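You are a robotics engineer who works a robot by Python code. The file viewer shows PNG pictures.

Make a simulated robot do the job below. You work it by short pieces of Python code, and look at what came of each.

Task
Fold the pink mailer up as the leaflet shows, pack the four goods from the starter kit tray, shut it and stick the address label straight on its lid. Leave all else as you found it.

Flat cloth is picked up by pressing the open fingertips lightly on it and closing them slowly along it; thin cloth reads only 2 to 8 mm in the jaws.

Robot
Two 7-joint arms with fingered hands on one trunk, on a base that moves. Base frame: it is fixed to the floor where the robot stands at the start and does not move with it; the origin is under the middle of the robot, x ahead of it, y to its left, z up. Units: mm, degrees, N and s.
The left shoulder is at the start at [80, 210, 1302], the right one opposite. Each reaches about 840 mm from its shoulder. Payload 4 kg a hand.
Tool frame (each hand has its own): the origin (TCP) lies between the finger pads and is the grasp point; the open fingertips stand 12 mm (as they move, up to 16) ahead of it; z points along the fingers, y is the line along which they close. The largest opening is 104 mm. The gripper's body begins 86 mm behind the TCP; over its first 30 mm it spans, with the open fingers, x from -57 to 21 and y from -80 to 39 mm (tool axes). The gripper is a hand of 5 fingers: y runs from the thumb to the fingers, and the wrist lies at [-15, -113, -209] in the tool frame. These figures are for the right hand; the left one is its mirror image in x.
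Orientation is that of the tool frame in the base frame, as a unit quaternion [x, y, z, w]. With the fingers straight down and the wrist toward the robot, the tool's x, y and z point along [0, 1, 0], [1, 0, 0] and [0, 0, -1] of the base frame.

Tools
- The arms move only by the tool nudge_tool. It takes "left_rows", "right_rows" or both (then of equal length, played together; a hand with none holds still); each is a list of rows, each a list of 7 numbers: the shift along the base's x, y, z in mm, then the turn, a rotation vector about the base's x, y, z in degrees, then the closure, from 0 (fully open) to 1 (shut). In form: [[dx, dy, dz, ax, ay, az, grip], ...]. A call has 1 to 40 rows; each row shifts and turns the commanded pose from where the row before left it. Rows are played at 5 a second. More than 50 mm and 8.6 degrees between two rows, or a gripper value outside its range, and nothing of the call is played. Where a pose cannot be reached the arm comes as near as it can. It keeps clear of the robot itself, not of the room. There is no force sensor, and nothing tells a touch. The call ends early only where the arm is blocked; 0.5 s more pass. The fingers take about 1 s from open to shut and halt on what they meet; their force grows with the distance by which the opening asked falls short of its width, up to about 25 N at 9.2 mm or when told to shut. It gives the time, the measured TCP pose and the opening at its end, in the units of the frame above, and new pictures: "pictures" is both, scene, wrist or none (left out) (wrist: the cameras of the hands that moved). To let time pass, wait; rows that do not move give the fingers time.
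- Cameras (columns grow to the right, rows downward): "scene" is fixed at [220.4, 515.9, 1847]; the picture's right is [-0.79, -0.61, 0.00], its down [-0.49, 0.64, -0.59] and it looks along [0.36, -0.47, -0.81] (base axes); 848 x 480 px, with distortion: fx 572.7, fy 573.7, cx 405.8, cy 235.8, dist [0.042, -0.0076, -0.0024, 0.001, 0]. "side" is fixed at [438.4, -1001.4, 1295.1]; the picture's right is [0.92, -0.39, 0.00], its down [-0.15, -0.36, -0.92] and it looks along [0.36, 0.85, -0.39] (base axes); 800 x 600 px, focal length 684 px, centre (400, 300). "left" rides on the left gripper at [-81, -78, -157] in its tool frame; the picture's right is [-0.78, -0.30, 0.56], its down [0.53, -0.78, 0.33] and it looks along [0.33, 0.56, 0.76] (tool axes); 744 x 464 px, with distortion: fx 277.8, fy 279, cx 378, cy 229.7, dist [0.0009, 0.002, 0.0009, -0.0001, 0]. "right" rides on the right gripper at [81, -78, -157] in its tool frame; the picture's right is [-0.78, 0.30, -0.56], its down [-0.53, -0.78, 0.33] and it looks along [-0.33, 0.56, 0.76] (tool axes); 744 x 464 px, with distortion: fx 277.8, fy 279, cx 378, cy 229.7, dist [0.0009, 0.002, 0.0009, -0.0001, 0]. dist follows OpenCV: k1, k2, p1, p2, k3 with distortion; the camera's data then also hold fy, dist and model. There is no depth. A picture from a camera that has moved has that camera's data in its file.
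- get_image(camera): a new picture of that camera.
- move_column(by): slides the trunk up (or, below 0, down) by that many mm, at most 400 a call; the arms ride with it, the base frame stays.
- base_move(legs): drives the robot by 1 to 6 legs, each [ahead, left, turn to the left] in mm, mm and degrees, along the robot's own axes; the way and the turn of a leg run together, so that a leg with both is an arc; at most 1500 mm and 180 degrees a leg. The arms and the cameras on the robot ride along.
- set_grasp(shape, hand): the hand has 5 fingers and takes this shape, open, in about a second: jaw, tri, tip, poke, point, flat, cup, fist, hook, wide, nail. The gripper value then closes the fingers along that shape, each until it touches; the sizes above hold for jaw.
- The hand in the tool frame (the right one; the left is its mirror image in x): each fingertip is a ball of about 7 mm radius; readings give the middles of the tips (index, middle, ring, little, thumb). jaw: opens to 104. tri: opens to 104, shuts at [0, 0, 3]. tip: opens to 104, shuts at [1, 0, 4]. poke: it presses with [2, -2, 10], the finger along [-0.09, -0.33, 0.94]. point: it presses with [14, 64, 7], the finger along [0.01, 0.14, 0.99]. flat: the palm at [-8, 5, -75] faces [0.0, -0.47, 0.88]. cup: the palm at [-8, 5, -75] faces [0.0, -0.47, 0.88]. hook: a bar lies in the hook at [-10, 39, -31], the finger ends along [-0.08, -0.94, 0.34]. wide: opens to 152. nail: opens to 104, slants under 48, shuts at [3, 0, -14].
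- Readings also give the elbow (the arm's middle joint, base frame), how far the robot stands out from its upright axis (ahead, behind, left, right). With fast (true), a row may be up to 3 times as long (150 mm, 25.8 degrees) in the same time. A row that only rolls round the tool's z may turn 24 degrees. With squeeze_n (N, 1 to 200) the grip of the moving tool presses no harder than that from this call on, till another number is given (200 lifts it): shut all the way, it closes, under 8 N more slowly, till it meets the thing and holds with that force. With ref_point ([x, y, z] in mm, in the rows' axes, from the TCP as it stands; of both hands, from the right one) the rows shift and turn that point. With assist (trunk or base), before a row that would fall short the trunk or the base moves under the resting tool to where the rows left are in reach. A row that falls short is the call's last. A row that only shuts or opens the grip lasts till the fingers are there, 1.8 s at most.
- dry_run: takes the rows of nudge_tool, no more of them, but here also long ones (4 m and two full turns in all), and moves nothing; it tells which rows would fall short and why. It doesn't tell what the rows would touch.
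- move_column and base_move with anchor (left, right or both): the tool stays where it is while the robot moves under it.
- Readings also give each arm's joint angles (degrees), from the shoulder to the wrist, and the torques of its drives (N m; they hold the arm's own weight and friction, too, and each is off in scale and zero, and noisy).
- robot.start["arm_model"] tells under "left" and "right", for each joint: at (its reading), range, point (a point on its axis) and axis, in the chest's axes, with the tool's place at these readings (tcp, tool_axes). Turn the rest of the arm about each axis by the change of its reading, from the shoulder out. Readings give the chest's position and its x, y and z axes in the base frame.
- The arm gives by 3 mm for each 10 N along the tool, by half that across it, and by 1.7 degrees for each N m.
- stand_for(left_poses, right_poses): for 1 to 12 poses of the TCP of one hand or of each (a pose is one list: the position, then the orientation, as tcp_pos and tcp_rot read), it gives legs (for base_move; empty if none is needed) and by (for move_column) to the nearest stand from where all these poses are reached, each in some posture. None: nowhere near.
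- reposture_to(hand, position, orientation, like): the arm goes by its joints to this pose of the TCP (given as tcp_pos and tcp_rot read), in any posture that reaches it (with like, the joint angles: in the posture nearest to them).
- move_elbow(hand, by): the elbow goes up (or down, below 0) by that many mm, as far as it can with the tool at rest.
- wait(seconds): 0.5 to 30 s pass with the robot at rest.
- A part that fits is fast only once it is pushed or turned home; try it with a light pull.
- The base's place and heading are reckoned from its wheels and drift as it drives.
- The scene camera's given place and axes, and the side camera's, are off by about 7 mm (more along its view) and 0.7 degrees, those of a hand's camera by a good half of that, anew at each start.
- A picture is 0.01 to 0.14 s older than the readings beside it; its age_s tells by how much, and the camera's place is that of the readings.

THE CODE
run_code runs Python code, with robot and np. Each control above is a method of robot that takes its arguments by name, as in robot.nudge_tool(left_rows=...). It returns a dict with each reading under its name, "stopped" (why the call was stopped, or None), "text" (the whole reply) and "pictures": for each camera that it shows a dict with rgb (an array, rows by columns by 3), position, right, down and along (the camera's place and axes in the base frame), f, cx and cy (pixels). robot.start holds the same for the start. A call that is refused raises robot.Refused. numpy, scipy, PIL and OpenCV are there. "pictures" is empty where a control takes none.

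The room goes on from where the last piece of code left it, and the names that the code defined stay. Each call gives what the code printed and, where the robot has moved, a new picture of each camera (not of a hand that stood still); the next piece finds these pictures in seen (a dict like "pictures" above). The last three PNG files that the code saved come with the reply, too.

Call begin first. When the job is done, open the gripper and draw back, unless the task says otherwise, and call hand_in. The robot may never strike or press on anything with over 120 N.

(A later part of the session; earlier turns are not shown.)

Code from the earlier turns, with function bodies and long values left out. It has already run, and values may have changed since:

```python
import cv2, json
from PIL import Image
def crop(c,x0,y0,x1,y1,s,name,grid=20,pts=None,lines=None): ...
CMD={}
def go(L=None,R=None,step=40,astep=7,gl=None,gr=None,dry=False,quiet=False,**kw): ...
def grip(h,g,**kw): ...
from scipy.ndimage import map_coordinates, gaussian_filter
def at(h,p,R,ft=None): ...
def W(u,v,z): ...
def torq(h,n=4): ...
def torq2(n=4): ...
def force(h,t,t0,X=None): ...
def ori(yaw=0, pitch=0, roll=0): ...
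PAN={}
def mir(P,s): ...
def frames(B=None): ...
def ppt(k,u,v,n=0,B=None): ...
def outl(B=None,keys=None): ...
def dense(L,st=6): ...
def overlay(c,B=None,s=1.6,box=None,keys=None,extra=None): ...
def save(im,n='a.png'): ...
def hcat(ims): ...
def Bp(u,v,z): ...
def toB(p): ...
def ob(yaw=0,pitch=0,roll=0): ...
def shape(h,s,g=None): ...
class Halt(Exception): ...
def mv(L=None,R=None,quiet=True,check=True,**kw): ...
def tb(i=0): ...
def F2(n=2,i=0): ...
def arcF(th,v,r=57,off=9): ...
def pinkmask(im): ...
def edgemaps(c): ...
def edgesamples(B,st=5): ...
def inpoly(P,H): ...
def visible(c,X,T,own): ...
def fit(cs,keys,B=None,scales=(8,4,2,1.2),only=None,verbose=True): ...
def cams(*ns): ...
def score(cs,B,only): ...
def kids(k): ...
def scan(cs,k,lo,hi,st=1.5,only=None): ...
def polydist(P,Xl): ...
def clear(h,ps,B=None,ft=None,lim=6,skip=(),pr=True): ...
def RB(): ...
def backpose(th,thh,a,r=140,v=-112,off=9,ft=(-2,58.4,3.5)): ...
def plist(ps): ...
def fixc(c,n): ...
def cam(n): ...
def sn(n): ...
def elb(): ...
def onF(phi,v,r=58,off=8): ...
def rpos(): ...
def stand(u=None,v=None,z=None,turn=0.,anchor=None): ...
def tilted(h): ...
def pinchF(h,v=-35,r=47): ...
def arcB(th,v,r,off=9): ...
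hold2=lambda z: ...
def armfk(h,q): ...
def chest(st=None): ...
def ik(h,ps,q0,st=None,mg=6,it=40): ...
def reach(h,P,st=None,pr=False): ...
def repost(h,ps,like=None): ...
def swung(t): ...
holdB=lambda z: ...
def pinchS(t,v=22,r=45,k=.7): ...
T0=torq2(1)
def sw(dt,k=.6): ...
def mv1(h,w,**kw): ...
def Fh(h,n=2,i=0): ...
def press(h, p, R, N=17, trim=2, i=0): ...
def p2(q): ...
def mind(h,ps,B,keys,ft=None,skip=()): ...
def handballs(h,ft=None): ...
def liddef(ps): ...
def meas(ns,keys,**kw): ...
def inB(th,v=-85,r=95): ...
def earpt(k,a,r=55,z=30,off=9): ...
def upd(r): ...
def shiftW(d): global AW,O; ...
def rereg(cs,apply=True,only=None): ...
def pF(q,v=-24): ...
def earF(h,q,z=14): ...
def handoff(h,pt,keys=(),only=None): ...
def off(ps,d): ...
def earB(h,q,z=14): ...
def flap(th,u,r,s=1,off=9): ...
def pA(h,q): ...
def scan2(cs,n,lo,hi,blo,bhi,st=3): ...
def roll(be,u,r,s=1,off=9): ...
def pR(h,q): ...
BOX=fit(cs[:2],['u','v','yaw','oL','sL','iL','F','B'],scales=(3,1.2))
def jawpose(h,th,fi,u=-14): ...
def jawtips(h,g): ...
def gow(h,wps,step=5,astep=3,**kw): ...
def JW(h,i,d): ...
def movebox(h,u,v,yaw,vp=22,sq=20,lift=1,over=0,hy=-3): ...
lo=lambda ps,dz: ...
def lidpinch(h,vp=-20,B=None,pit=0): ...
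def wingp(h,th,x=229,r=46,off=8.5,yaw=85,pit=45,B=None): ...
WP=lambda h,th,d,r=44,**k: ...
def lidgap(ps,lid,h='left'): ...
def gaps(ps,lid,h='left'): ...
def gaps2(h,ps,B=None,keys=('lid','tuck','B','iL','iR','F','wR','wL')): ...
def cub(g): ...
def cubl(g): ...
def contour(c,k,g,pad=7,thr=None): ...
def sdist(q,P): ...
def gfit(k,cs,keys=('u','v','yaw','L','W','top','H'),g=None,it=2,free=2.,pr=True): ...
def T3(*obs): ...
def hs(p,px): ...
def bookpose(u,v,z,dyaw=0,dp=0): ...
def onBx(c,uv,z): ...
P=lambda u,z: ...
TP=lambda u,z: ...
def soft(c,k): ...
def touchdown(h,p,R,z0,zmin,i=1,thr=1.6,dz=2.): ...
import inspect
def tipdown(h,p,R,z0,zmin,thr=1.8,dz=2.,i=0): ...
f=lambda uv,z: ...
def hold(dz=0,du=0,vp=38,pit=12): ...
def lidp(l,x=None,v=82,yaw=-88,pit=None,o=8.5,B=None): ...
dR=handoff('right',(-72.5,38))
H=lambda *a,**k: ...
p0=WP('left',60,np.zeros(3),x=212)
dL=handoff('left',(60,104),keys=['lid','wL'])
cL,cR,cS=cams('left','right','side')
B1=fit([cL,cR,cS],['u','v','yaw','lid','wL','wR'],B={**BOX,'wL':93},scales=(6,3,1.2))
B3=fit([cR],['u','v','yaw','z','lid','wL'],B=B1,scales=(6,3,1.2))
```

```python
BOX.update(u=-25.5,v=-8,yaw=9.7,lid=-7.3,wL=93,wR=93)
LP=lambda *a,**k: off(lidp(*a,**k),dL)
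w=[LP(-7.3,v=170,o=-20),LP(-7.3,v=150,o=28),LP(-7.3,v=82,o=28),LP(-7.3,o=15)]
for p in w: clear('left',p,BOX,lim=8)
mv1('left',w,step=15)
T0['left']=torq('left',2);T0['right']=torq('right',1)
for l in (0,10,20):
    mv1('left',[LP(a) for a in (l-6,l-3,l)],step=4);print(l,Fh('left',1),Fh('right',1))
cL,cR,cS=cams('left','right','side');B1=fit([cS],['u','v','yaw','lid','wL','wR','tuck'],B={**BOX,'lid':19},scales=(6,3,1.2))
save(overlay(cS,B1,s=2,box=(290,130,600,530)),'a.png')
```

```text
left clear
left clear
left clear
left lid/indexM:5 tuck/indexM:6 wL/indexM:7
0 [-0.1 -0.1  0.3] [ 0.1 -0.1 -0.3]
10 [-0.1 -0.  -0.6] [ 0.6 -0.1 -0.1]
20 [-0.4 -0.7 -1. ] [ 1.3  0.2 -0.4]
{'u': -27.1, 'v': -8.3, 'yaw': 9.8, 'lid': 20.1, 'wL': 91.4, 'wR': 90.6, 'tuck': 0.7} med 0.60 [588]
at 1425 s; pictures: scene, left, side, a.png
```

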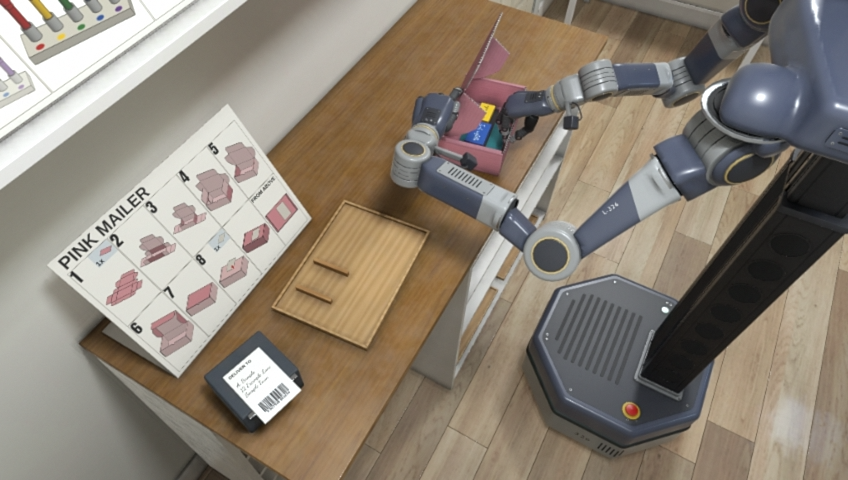

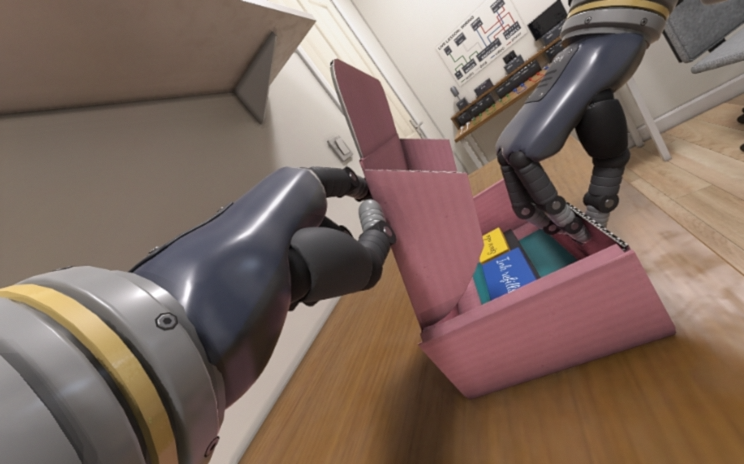

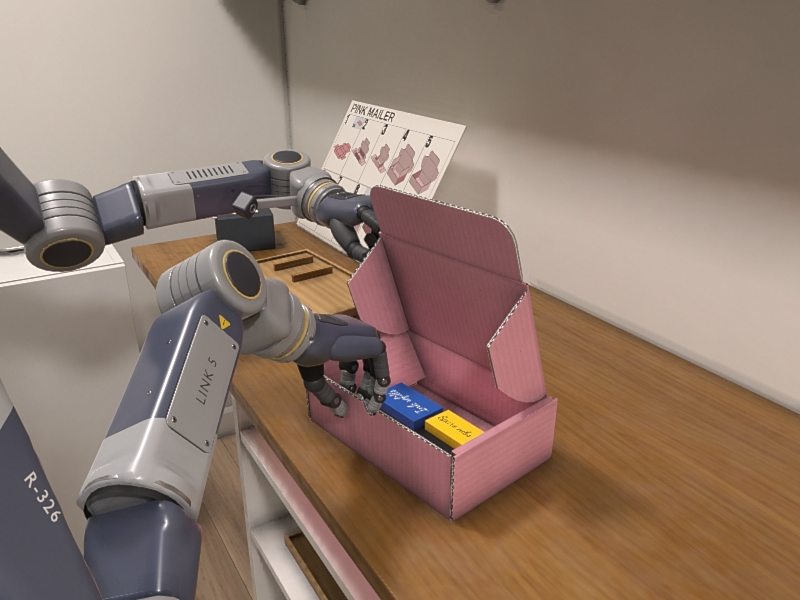

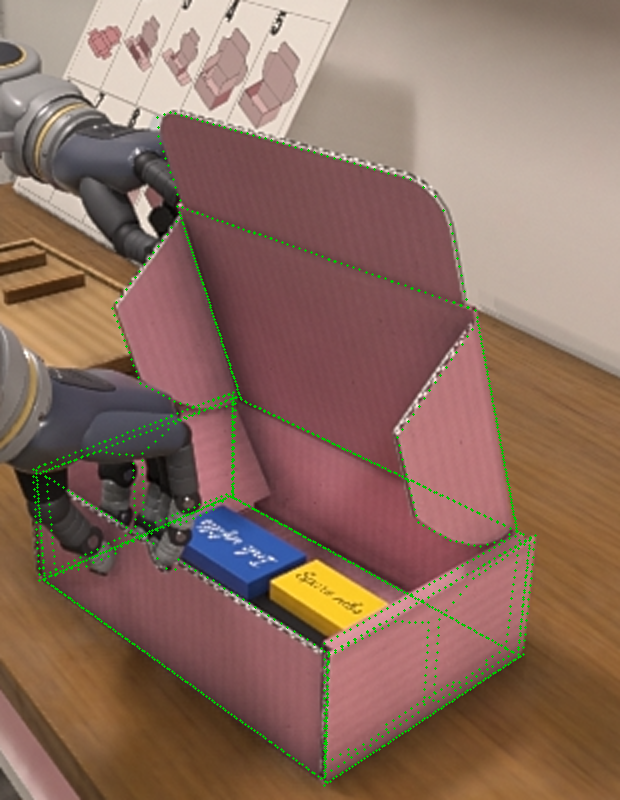

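```python
for l in (31,42):
    mv1('left',[LP(a) for a in (l-7,l-3.5,l)],step=4);print(l,Fh('left',1),Fh('right',1))
cL,cR,cS=cams('left','right','side');B1=fit([cS],['u','v','yaw','lid','wL','wR','tuck'],B={**B1,'lid':41},scales=(6,3,1.2))
crop(cS,290,180,600,530,2.6,'a.png');crop(cR,230,0,744,330,1.8,'b.png')
```

```text
31 [-0.3 -1.  -2.1] [ 1.3 -0.7 -0.4]
42 [-0.3 -0.5 -2.8] [ 0.8 -0.8 -0.3]
{'u': -28.2, 'v': -8.9, 'yaw': 10.1, 'lid': 40.8, 'wL': 102.2, 'wR': 92.9, 'tuck': 2.1} med 0.58 [579]
at 1431 s; pictures: scene, left, side, a.png, b.png
```

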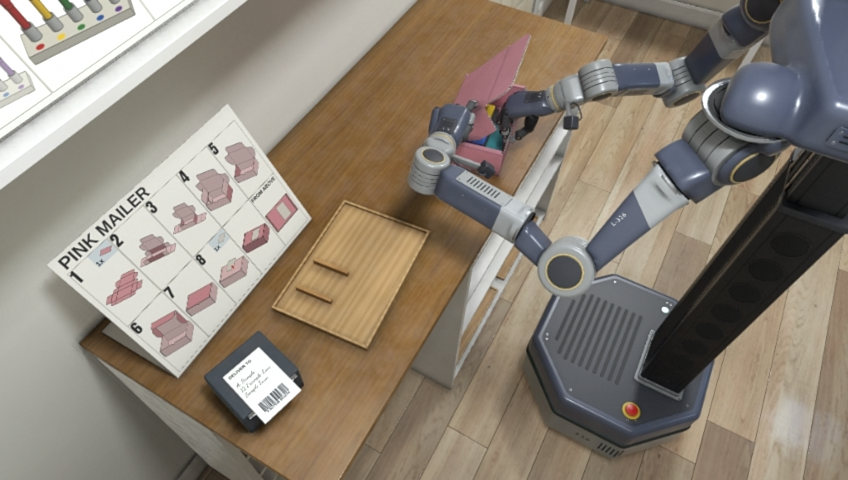

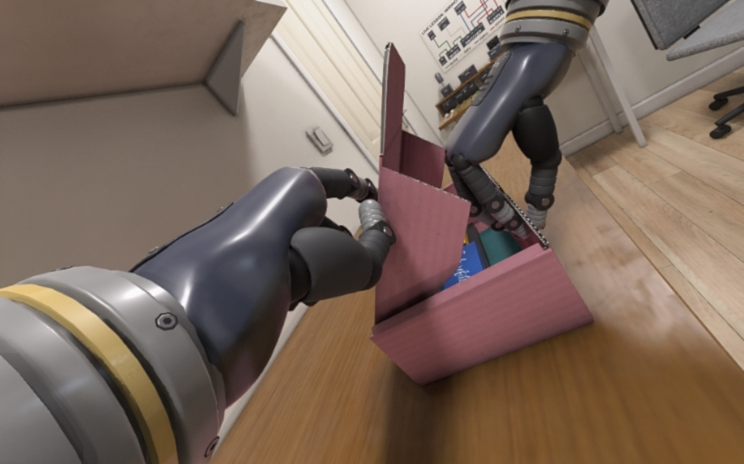

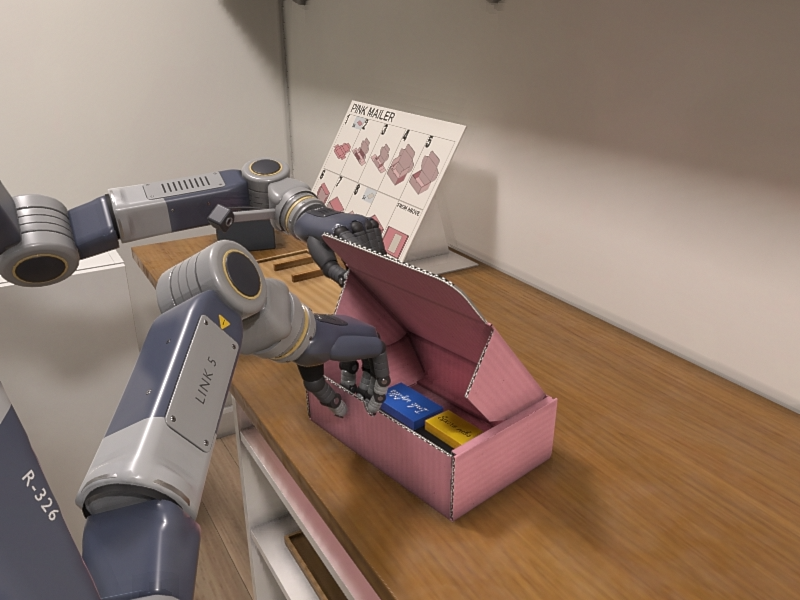

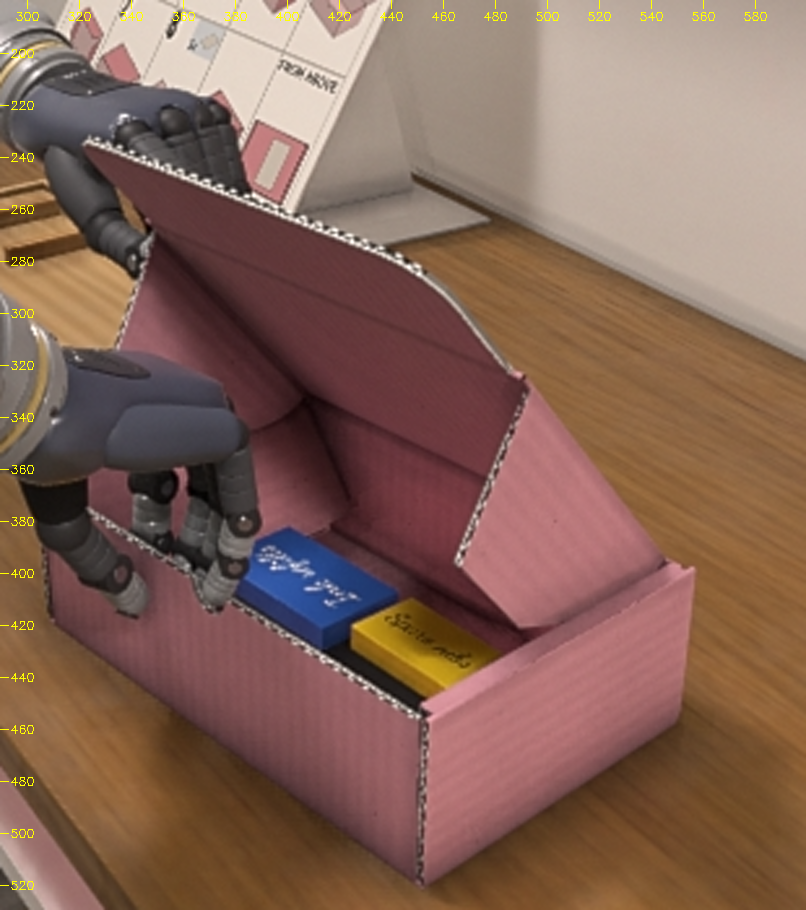

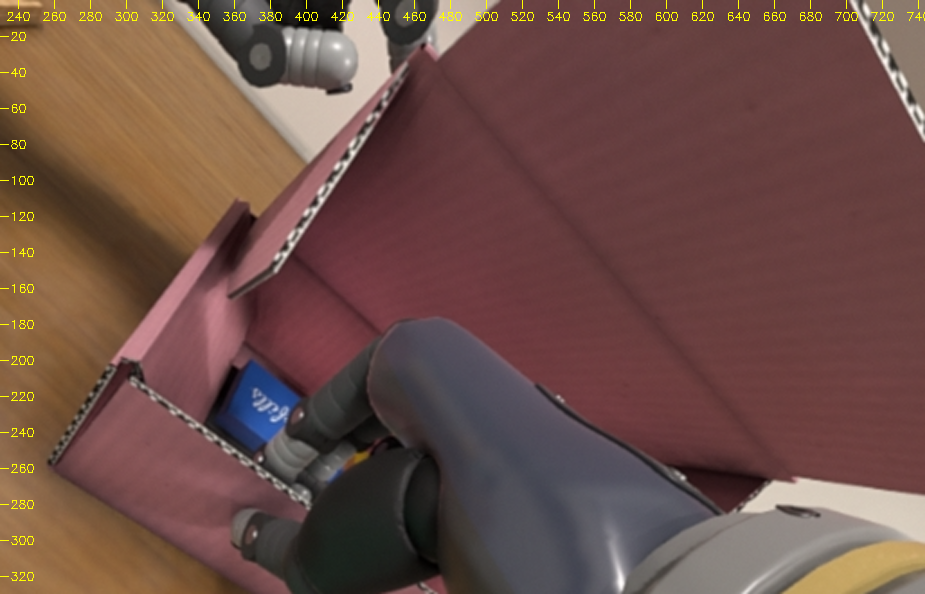

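```python
def bright(c,g=1.6):
    d=dict(c);d['rgb']=(255*np.clip((c['rgb']/255.)**(1/g)*1.1,0,1)).astype('u1');return d
cC=cam('scene')
crop(bright(cR),250,90,430,280,5,'a.png');crop(bright(cS),350,300,470,420,7,'b.png');crop(bright(cL),380,180,600,390,4,'c.png')
```

```text
at 1431 s; pictures: a.png, b.png, c.png
```

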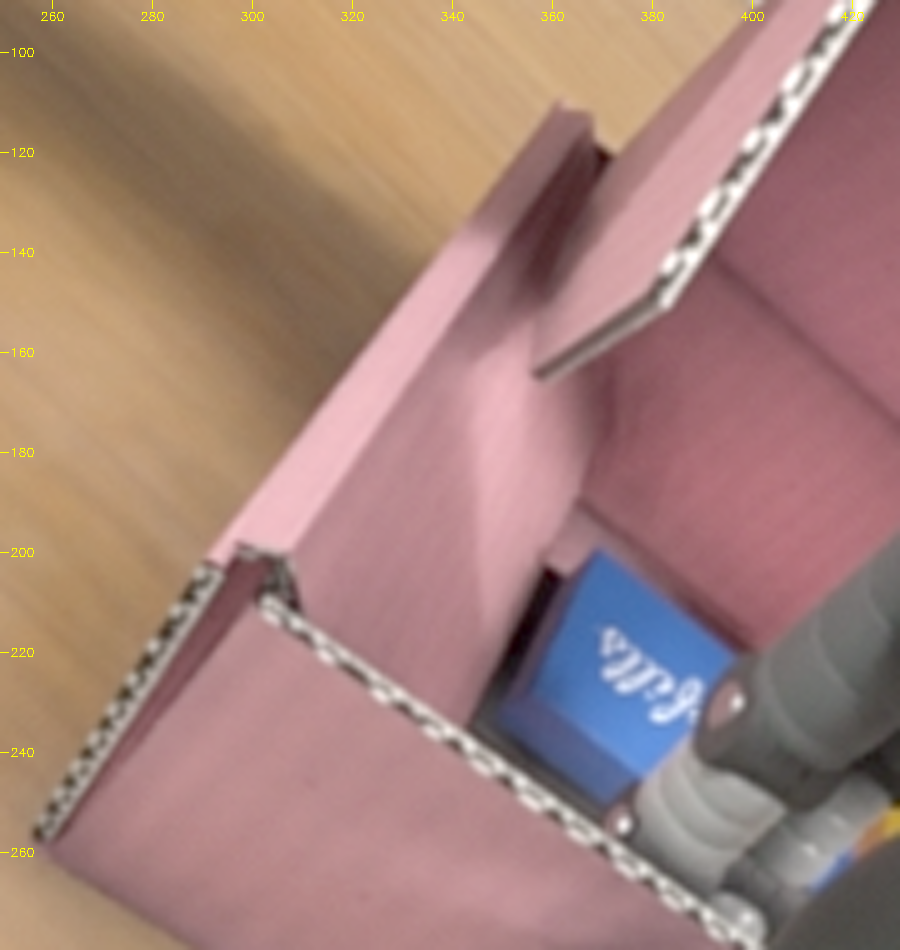

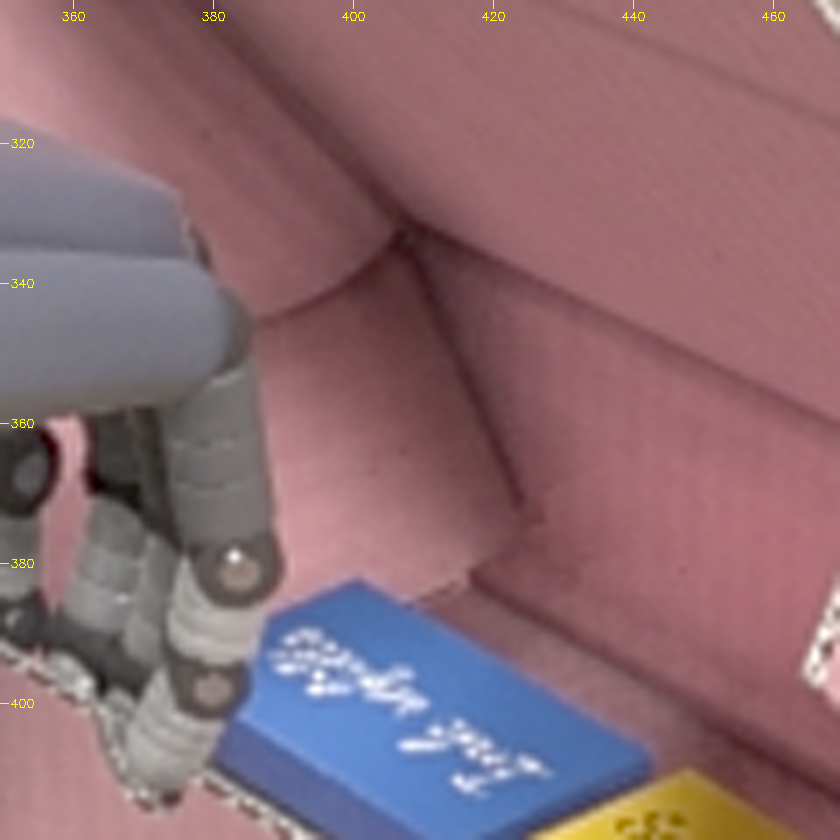

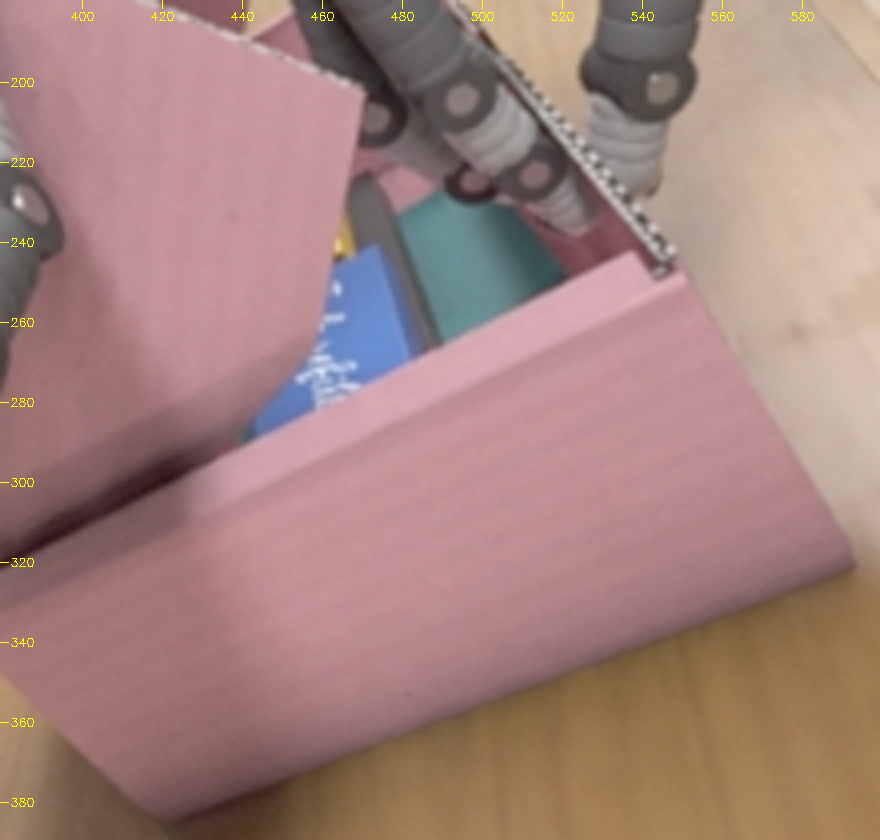

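```python
import os,types
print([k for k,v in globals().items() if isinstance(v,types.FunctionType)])
print(sorted(os.listdir('.'))[:80])
print(PAN['iL'][3],PAN['sL'][3],PAN['oL'][3],PAN['eFL'][3],PAN['eBL'][3],PAN['base'][3])
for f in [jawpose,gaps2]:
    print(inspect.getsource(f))
B2=fit([cR],['u','v','yaw','z','lid','wL','F','B','oL','sL','iL'],B={**B1,'v':0,'z':-3,'wL':93,'iL':62},scales=(4,2,1.2))
save(overlay(bright(cR),B2,s=4,box=(240,80,450,290)),'a.png')
```

```text
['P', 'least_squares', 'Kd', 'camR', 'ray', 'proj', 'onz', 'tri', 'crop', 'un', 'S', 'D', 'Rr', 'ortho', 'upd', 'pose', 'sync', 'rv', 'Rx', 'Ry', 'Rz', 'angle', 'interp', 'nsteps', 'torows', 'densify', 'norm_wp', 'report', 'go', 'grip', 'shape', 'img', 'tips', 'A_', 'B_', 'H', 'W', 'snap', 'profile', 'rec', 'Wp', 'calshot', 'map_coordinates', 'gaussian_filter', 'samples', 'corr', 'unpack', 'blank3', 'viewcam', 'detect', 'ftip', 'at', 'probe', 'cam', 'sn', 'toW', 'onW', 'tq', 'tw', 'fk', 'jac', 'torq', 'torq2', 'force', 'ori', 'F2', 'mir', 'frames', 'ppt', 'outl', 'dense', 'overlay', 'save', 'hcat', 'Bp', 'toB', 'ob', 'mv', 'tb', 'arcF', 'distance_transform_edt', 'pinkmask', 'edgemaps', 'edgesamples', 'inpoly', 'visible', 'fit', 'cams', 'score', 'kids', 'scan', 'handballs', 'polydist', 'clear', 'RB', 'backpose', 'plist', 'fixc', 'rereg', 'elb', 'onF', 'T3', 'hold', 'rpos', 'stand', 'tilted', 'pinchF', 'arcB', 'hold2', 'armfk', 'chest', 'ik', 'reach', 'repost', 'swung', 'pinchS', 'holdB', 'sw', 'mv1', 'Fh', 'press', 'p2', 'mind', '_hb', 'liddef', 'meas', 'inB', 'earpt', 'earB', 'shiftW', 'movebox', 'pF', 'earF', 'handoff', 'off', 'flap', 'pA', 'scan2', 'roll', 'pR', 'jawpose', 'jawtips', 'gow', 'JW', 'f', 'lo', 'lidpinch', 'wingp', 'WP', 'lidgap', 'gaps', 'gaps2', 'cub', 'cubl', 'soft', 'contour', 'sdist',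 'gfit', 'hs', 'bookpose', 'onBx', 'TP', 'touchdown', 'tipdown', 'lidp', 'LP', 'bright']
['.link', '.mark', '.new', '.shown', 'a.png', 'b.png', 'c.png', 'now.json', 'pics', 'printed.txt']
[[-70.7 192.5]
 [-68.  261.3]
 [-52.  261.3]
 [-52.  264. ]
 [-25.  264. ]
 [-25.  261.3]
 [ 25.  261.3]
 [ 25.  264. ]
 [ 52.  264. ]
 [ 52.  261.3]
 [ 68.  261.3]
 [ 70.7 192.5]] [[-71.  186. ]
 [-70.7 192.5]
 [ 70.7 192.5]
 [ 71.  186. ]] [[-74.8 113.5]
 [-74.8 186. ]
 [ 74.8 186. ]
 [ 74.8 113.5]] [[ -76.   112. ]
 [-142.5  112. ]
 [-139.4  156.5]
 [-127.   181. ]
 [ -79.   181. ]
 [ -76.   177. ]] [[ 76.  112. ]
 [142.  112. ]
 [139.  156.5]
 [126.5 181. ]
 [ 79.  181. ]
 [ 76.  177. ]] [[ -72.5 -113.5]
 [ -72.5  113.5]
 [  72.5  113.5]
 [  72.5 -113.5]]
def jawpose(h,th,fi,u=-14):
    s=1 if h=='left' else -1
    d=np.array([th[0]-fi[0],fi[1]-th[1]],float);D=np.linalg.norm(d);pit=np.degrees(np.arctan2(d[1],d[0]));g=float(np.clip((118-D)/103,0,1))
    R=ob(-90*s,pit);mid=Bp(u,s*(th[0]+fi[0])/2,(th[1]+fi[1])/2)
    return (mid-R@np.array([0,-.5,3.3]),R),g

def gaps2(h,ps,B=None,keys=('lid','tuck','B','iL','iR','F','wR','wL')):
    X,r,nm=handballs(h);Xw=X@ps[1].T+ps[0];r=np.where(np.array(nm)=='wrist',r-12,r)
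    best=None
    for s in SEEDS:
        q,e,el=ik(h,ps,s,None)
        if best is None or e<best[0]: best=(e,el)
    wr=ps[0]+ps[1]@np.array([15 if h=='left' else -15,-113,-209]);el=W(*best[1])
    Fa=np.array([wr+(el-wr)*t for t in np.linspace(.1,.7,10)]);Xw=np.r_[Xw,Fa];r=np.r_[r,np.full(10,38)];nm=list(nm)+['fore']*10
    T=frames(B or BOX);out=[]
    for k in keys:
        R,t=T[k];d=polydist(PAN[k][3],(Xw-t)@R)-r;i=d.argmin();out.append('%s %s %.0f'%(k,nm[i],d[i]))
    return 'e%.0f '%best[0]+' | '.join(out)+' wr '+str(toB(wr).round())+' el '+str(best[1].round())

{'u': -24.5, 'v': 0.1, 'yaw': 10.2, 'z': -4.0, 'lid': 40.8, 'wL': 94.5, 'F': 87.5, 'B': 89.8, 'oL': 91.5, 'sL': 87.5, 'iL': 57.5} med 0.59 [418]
at 1431 s; pictures: a.png
```

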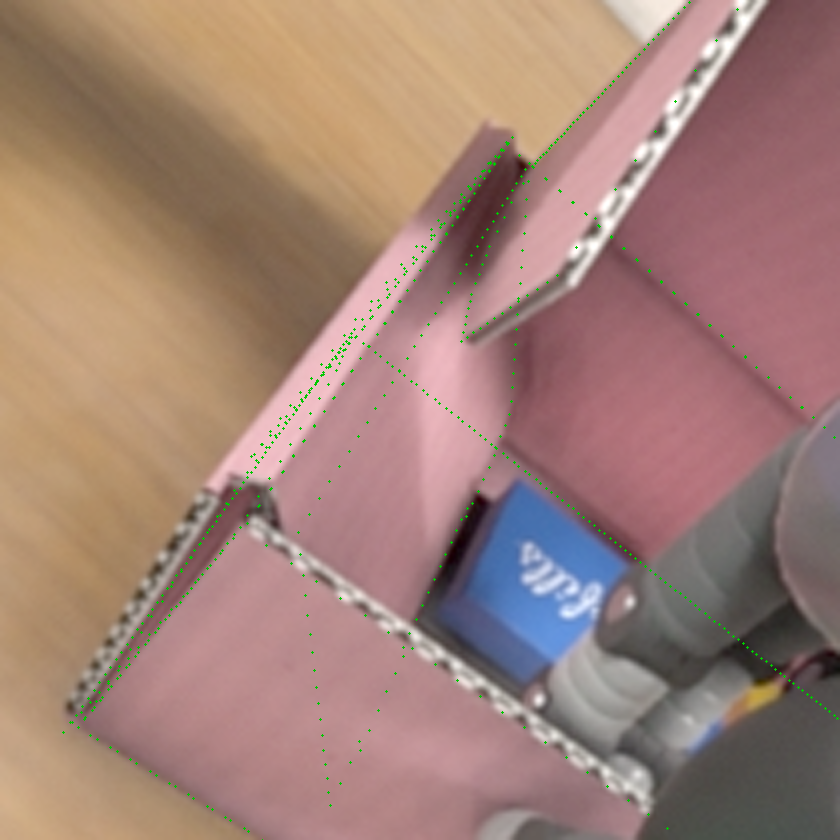

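```python
import linecache
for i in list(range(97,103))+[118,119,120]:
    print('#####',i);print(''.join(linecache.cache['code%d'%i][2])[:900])
print(os.listdir('pics')[:10],len(os.listdir('pics')))
```

```text
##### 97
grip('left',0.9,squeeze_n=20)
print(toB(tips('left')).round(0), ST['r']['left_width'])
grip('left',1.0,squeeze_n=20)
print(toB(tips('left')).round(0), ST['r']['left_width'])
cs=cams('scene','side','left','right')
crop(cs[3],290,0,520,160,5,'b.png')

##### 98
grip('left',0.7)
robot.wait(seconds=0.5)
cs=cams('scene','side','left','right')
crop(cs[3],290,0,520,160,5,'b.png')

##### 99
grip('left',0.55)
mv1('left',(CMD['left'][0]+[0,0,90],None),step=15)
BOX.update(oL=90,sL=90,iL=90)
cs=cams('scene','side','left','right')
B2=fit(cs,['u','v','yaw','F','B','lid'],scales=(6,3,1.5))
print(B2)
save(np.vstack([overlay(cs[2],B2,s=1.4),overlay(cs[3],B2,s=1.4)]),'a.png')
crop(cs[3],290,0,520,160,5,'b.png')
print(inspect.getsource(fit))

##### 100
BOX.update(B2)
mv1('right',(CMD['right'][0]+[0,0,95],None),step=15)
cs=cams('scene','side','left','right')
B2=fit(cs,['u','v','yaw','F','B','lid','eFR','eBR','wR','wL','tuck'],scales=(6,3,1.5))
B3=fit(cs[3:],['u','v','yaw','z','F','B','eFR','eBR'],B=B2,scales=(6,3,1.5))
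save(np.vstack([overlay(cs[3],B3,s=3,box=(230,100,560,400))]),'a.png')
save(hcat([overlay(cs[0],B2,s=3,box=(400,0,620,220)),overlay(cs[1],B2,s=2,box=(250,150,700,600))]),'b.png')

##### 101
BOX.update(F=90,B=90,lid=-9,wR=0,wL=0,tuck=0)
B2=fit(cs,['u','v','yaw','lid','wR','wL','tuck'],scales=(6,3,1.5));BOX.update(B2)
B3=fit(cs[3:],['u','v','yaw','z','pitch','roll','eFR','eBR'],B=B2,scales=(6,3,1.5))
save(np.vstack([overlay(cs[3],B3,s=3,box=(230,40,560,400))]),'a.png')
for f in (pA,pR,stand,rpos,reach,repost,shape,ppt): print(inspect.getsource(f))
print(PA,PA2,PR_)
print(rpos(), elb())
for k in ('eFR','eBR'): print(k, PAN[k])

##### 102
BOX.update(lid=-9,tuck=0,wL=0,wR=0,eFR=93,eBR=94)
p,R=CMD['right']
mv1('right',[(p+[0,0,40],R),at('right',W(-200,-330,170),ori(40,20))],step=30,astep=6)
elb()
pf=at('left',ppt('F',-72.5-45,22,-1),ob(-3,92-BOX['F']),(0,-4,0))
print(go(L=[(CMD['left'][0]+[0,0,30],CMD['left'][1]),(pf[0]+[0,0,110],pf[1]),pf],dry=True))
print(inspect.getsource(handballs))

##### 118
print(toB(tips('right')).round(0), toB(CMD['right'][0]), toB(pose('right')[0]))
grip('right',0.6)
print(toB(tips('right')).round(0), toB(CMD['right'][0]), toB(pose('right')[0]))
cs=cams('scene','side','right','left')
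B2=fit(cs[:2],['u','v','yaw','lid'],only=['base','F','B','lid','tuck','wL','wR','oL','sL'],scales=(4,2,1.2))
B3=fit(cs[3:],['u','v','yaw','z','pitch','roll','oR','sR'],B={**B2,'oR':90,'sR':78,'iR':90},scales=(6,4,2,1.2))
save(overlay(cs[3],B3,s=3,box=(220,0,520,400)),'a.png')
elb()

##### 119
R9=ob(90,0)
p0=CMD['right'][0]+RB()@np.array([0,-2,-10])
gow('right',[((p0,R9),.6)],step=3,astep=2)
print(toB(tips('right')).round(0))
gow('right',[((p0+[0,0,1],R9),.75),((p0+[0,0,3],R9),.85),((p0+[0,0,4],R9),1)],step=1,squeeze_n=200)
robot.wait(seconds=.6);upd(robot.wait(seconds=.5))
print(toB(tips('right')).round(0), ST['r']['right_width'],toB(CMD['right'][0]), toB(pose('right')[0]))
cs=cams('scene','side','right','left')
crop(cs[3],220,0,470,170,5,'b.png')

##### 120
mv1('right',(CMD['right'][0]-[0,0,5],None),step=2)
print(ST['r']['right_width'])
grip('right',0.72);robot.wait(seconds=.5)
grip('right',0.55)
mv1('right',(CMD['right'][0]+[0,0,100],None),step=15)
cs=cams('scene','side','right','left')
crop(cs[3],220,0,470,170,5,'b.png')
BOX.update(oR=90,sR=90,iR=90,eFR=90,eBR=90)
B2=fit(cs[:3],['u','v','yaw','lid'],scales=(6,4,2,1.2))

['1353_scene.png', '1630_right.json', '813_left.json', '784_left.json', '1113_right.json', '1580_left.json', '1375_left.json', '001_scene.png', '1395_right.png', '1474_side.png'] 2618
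at 1431 s; pictures: none, as the robot has not moved
```

```python
sd=sorted([int(f.split('_')[0]) for f in os.listdir('pics') if f.endswith('_side.png')]);print(len(sd),sd[-70:])
ld=lambda i,n='side':np.array(Image.open('pics/%03d_%s.png'%(i,n)).convert('RGB'))
sel=sd[-64::6]
ims=[cv2.putText(cv2.resize(ld(i)[315:400,275:420],None,fx=2.4,fy=2.4,interpolation=cv2.INTER_CUBIC),str(i),(5,18),0,.6,(255,255,0),1) for i in sel]
while len(ims)%3: ims.append(ims[0]*0)
save(np.vstack([np.hstack(ims[i:i+3]) for i in range(0,len(ims),3)]),'a.png')
```

```text
345 [1542, 1545, 1552, 1560, 1563, 1569, 1577, 1580, 1594, 1597, 1613, 1616, 1627, 1630, 1635, 1643, 1646, 1654, 1657, 1667, 1670, 1672, 1686, 1696, 1699, 1710, 1713, 1715, 1724, 1727, 1753, 1756, 1765, 1783, 1784, 1791, 1794, 1797, 1814, 1823, 1826, 1842, 1850, 1878, 1886, 1890, 1917, 1930, 1956, 1958, 1965, 1967, 1987, 1993, 1995, 2000, 2005, 2007, 2010, 2015, 2028, 2030, 2042, 2043, 2052, 2053, 2073, 2074, 2085, 2086]
at 1431 s; pictures: a.png
```

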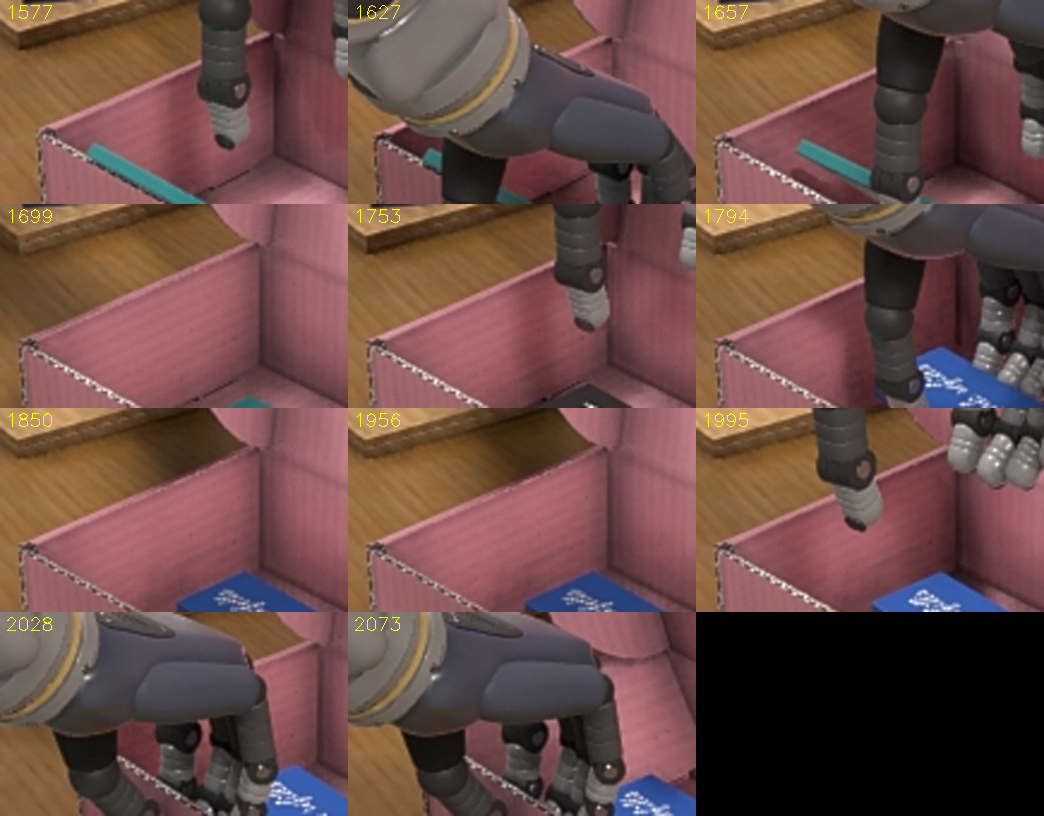

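```python
def edgepos(im,p0,p1,ch,hw=5):
    t=np.linspace(0,1,60)[:,None];P=np.array(p0)*(1-t)+np.array(p1)*t;ds=np.arange(-hw,hw+.01,.1)
    I=im.astype(float);g=(I[...,2]/(I.sum(2)+1)) if ch=='b' else I.sum(2)
    pr=np.array([map_coordinates(g,[P[:,1]+d,P[:,0]],order=1).mean() for d in ds]);gr=np.abs(np.gradient(pr));gr=np.maximum(gr-gr.max()*.5,0)
    return (ds*gr).sum()/gr.sum()
for i in [1699,1710,1727,1783,1823,1850,1890,1930,1956,1993,2000,2005,2010]:
    im=ld(i);print(i,'L top %.2f'%edgepos(im,(296,367.5),(325,355),'b',3.5),'R outer %.2f'%edgepos(im,(460,451),(525,408),'g',3),'R inner %.2f'%edgepos(im,(490,421),(520,402),'g',3))
ims=[cv2.resize(ld(i)[385:475,425:550],None,fx=4,fy=4,interpolation=cv2.INTER_CUBIC) for i in (1699,2010)]
ims2=[cv2.resize(ld(i)[385:475,440:565],None,fx=4,fy=4,interpolation=cv2.INTER_CUBIC) for i in (2053,2086)]
save(np.vstack([np.hstack(ims),np.hstack(ims2)]),'a.png')
rr=sorted([int(f.split('_')[0]) for f in os.listdir('pics') if f.endswith('_right.png')]);print(rr[-12:])
ims=[cv2.resize(bright({'rgb':ld(i,'right')})['rgb'][100:270,245:400],None,fx=2.6,fy=2.6,interpolation=cv2.INTER_CUBIC) for i in rr[-6:]]
save(np.vstack([np.hstack(ims[:3]),np.hstack(ims[3:])]),'b.png')
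```

```text
1699 L top -2.00 R outer -0.20 R inner 0.88
1710 L top -1.97 R outer -0.21 R inner 0.89
1727 L top -2.04 R outer -0.48 R inner 0.91
1783 L top -2.04 R outer -0.23 R inner 0.87
1823 L top -2.08 R outer -0.23 R inner 0.86
1850 L top -2.07 R outer -0.24 R inner 0.86
1890 L top -2.07 R outer -0.22 R inner 0.86
1930 L top -2.08 R outer -0.20 R inner 0.87
1956 L top -2.09 R outer -0.23 R inner 0.86
1993 L top -2.04 R outer -0.68 R inner 0.84
2000 L top 1.40 R outer 0.03 R inner 0.26
2005 L top -2.13 R outer -0.23 R inner 0.86
2010 L top -2.12 R outer -0.23 R inner 0.86
[2015, 2020, 2027, 2030, 2041, 2043, 2051, 2053, 2072, 2074, 2084, 2086]
at 1431 s; pictures: a.png, b.png
```

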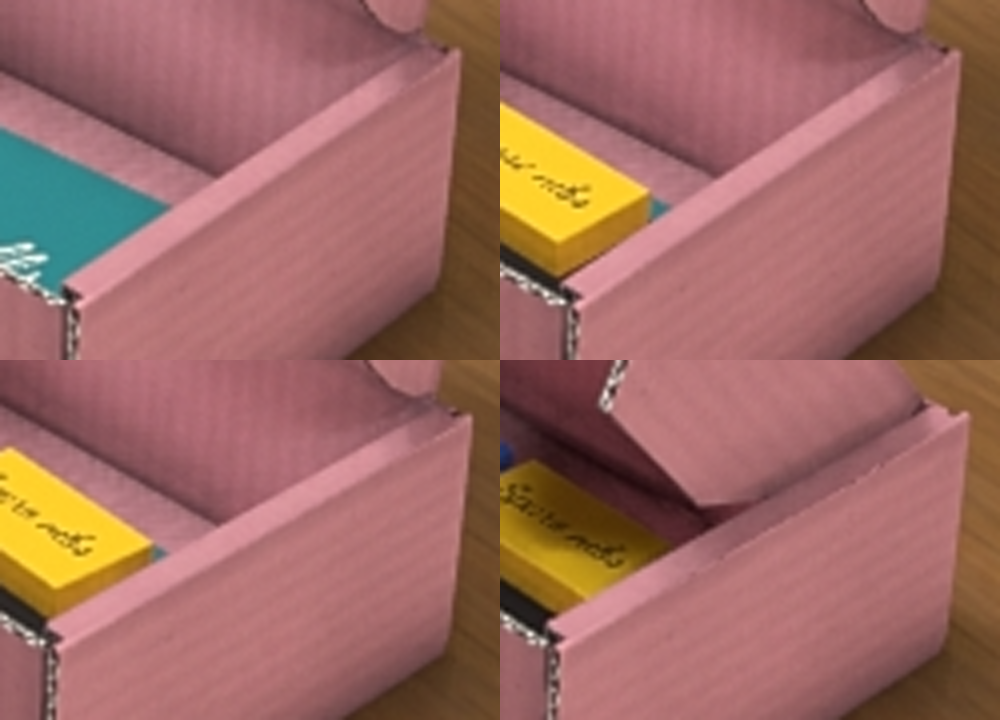

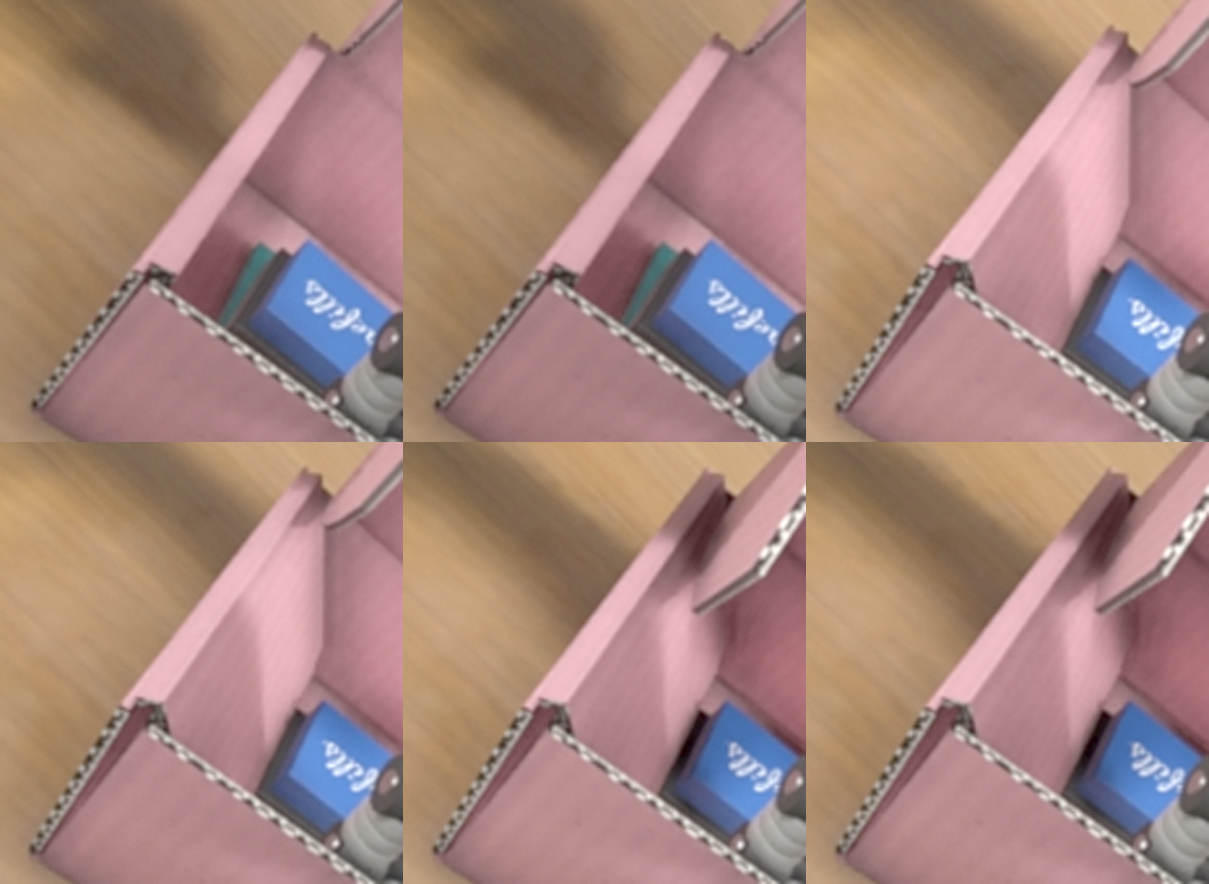

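```python
mv1('left',[LP(a) for a in (35,28,21,14,7,0)],step=6)
mv1('left',[LP(0,o=20),LP(0,v=160,o=25)],step=12)
cL,cR,cS=cams('left','right','side');B1=fit([cS],['u','v','yaw','lid','wL','wR','tuck'],B={**B1,'lid':16,'wL':93,'iL':58},scales=(8,4,2,1.2))
BOX.update(u=B1['u']+1,v=B1['v'],yaw=B1['yaw'],lid=B1['lid'],iL=58,tuck=0)
def openp(l,x=303,v=72,yaw=-50,pit=55,o=8.5):
    return off(at('left',ppt('tuck',x,v,o,B={**BOX,'lid':l}),ob(yaw,pit)),dL)
for l in (20,10,0,-15,-30,-40): print(l,clear('left',openp(l),{**BOX,'lid':l},lim=12,pr=False))
reach('left',[openp(l) for l in (25,-40)],pr=True)
```

```text
{'u': -27.4, 'v': -8.3, 'yaw': 10.0, 'lid': 22.8, 'wL': 94.7, 'wR': 90.9, 'tuck': 1.0} med 0.59 [574]
20 lid/indexD:10 tuck/indexD:-1
10 lid/indexD:10 tuck/indexD:-1 wL/thumbM:11
0 lid/indexD:11 tuck/indexD:-1 wL/thumbM:4
-15 lid/indexD:11 tuck/indexD:-1 wL/thumbD:-2
-30 tuck/indexD:0 wL/thumbD:-6
-40 tuck/indexD:0 wL/thumbD:-8
left pen 0 [  85.   32. -104.  104.  111.  -16.  -79.] [-496.  391.  146.]
left pen 0 [  43.   47.  -72.   64.  152.  -24. -108.] [-345.  388.  191.]
at 1437 s; pictures: scene, left, side
```

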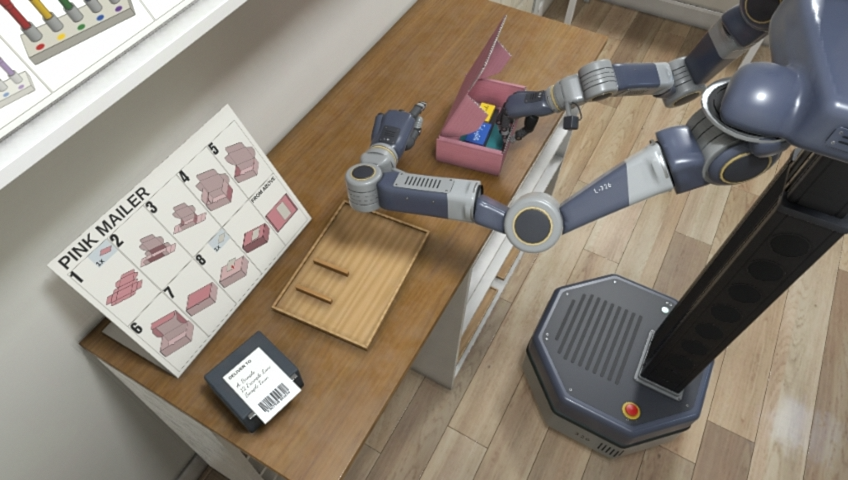

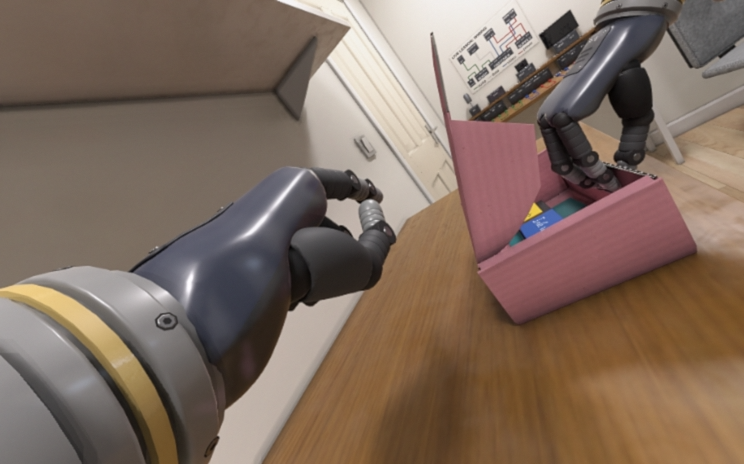

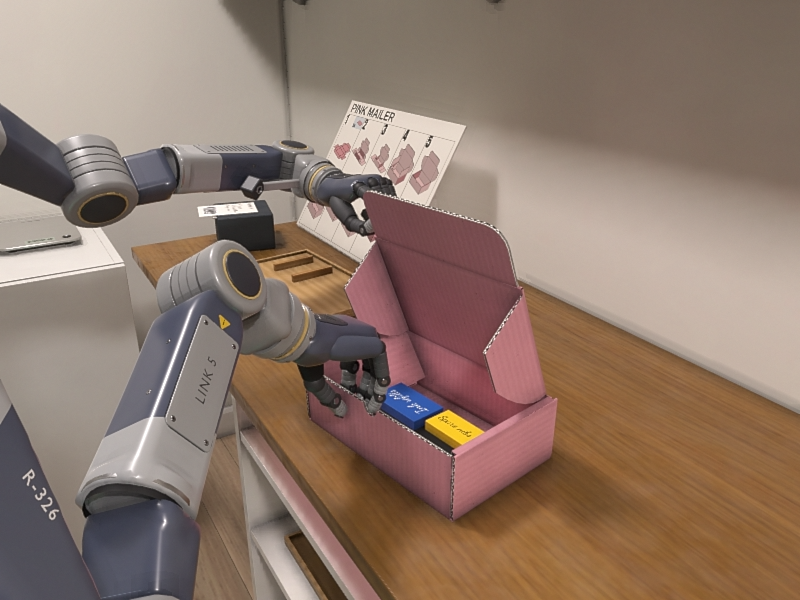

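```python
def handgap(pl,pr_=None,fl=None,fr=None):
    pr_=pr_ or CMD['right'];A,ra,na=handballs('left',fl);Bq,rb,nb=handballs('right',fr)
    A=A@pl[1].T+pl[0];Bq=Bq@pr_[1].T+pr_[0];D=np.linalg.norm(A[:,None]-Bq[None],axis=2)-ra[:,None]-rb[None];i,j=np.unravel_index(D.argmin(),D.shape)
    return '%s-%s %.0f'%(na[i],nb[j],D[i,j])
def OP(l,**k): return openp(l,**{**dict(x=322,v=68,yaw=-55,pit=np.interp(l,[-40,0,25],[25,45,60])),**k})
for l in (23,10,0,-15,-30,-40): print(l,clear('left',OP(l),{**BOX,'lid':l},lim=12,pr=False),handgap(OP(l)))
w=[(CMD['left'][0]+RB()@np.array([-40,40,30]),CMD['left'][1]),OP(23,v=170,o=35),OP(23,o=25)]
for p in w: print(clear('left',p,BOX,lim=12,pr=False),handgap(p))
go(L=w+[OP(l) for l in (23,10,0,-15,-30,-40)],dry=True);
```

```text
23 tuck/indexD:-1 cam-cam 38
10 tuck/indexD:-1 cam-cam 59
0 tuck/indexD:-1 cam-cam 87
-15 tuck/indexD:-1 cam-cam 129
-30 tuck/indexD:-1 cam-cam 169
-40 tuck/indexD:0 cam-palm 191
 indexD-indexP 192
 thumbM-cam 128
 cam-cam 39
every row is in reach
left fingertips at the last pose, as now bent (base frame): [[875.0, -290.0, 1056.0], [818.0, -220.0, 1079.0], [822.0, -205.0, 1083.0], [828.0, -194.0, 1087.0], [839.0, -270.0, 1067.0]]
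at 1437 s; pictures: scene, side
```

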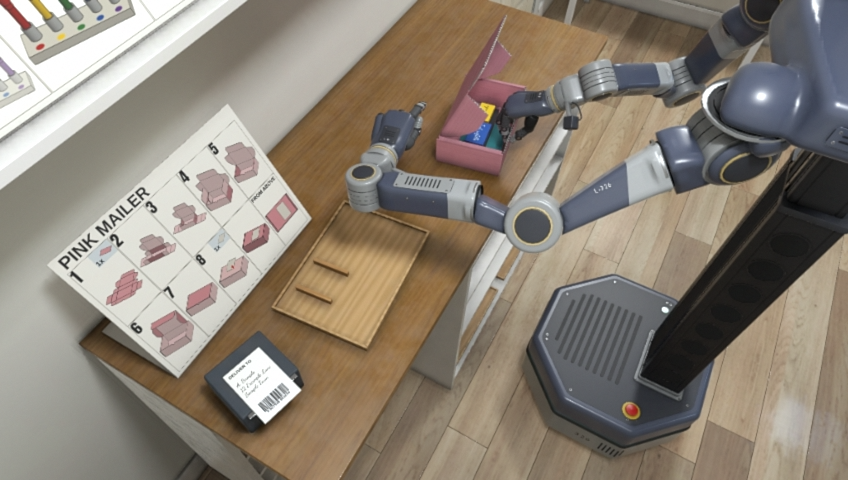

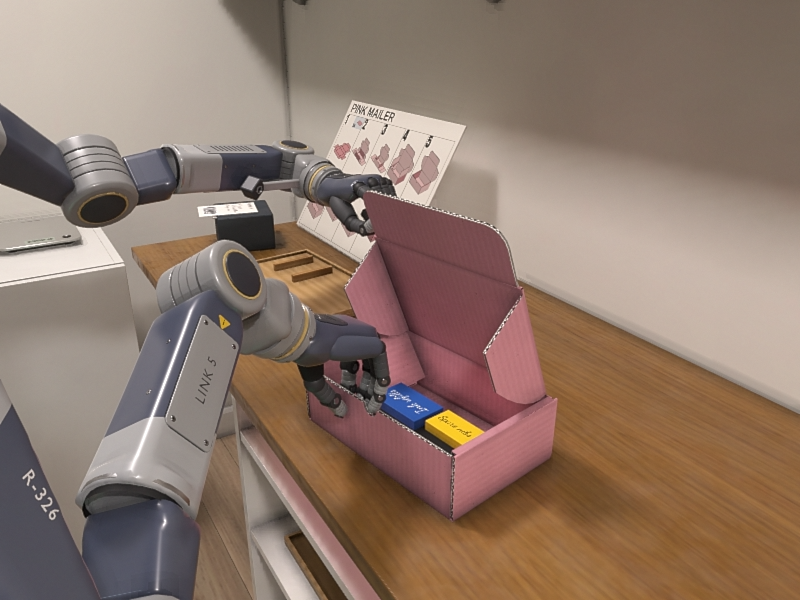

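```python
mv1('left',w,step=18)
T0['left']=torq('left',1);T0['right']=torq('right',1)
mv1('left',[OP(l) for l in (23,17,11,5)],step=5);print(Fh('left',1),Fh('right',1))
mv1('left',[OP(l) for l in (0,-4)],step=4);print(Fh('left',1),Fh('right',1))
cS=cam('side');B1=fit([cS],['u','v','yaw','lid','tuck'],B={**BOX,'lid':-4},scales=(8,4,2,1.2))
mv1('left',[OP(l) for l in (3,10,18)]+[OP(18,v=170,o=35)],step=10)
cL,cR,cS=cams('left','right','side');B1=fit([cS],['u','v','yaw','lid','wL','wR','tuck','B'],B={**B1,'lid':6},scales=(8,4,2,1.2))
crop(bright(cL),330,60,620,350,3,'a.png')
```

```text
[1.2 4.8 1.1] [-0.4  0.5 -0.3]
[1.8 5.3 1.7] [-0.5  0.6 -0.3]
{'u': -26.5, 'v': -8.7, 'yaw': 9.8, 'lid': -3.5, 'tuck': 6.0} med 0.62 [585]
{'u': -26.9, 'v': -8.7, 'yaw': 10.0, 'lid': 8.7, 'wL': 94.6, 'wR': 93.6, 'tuck': 3.7, 'B': 86.8} med 0.66 [589]
at 1455 s; pictures: scene, left, side, a.png
```

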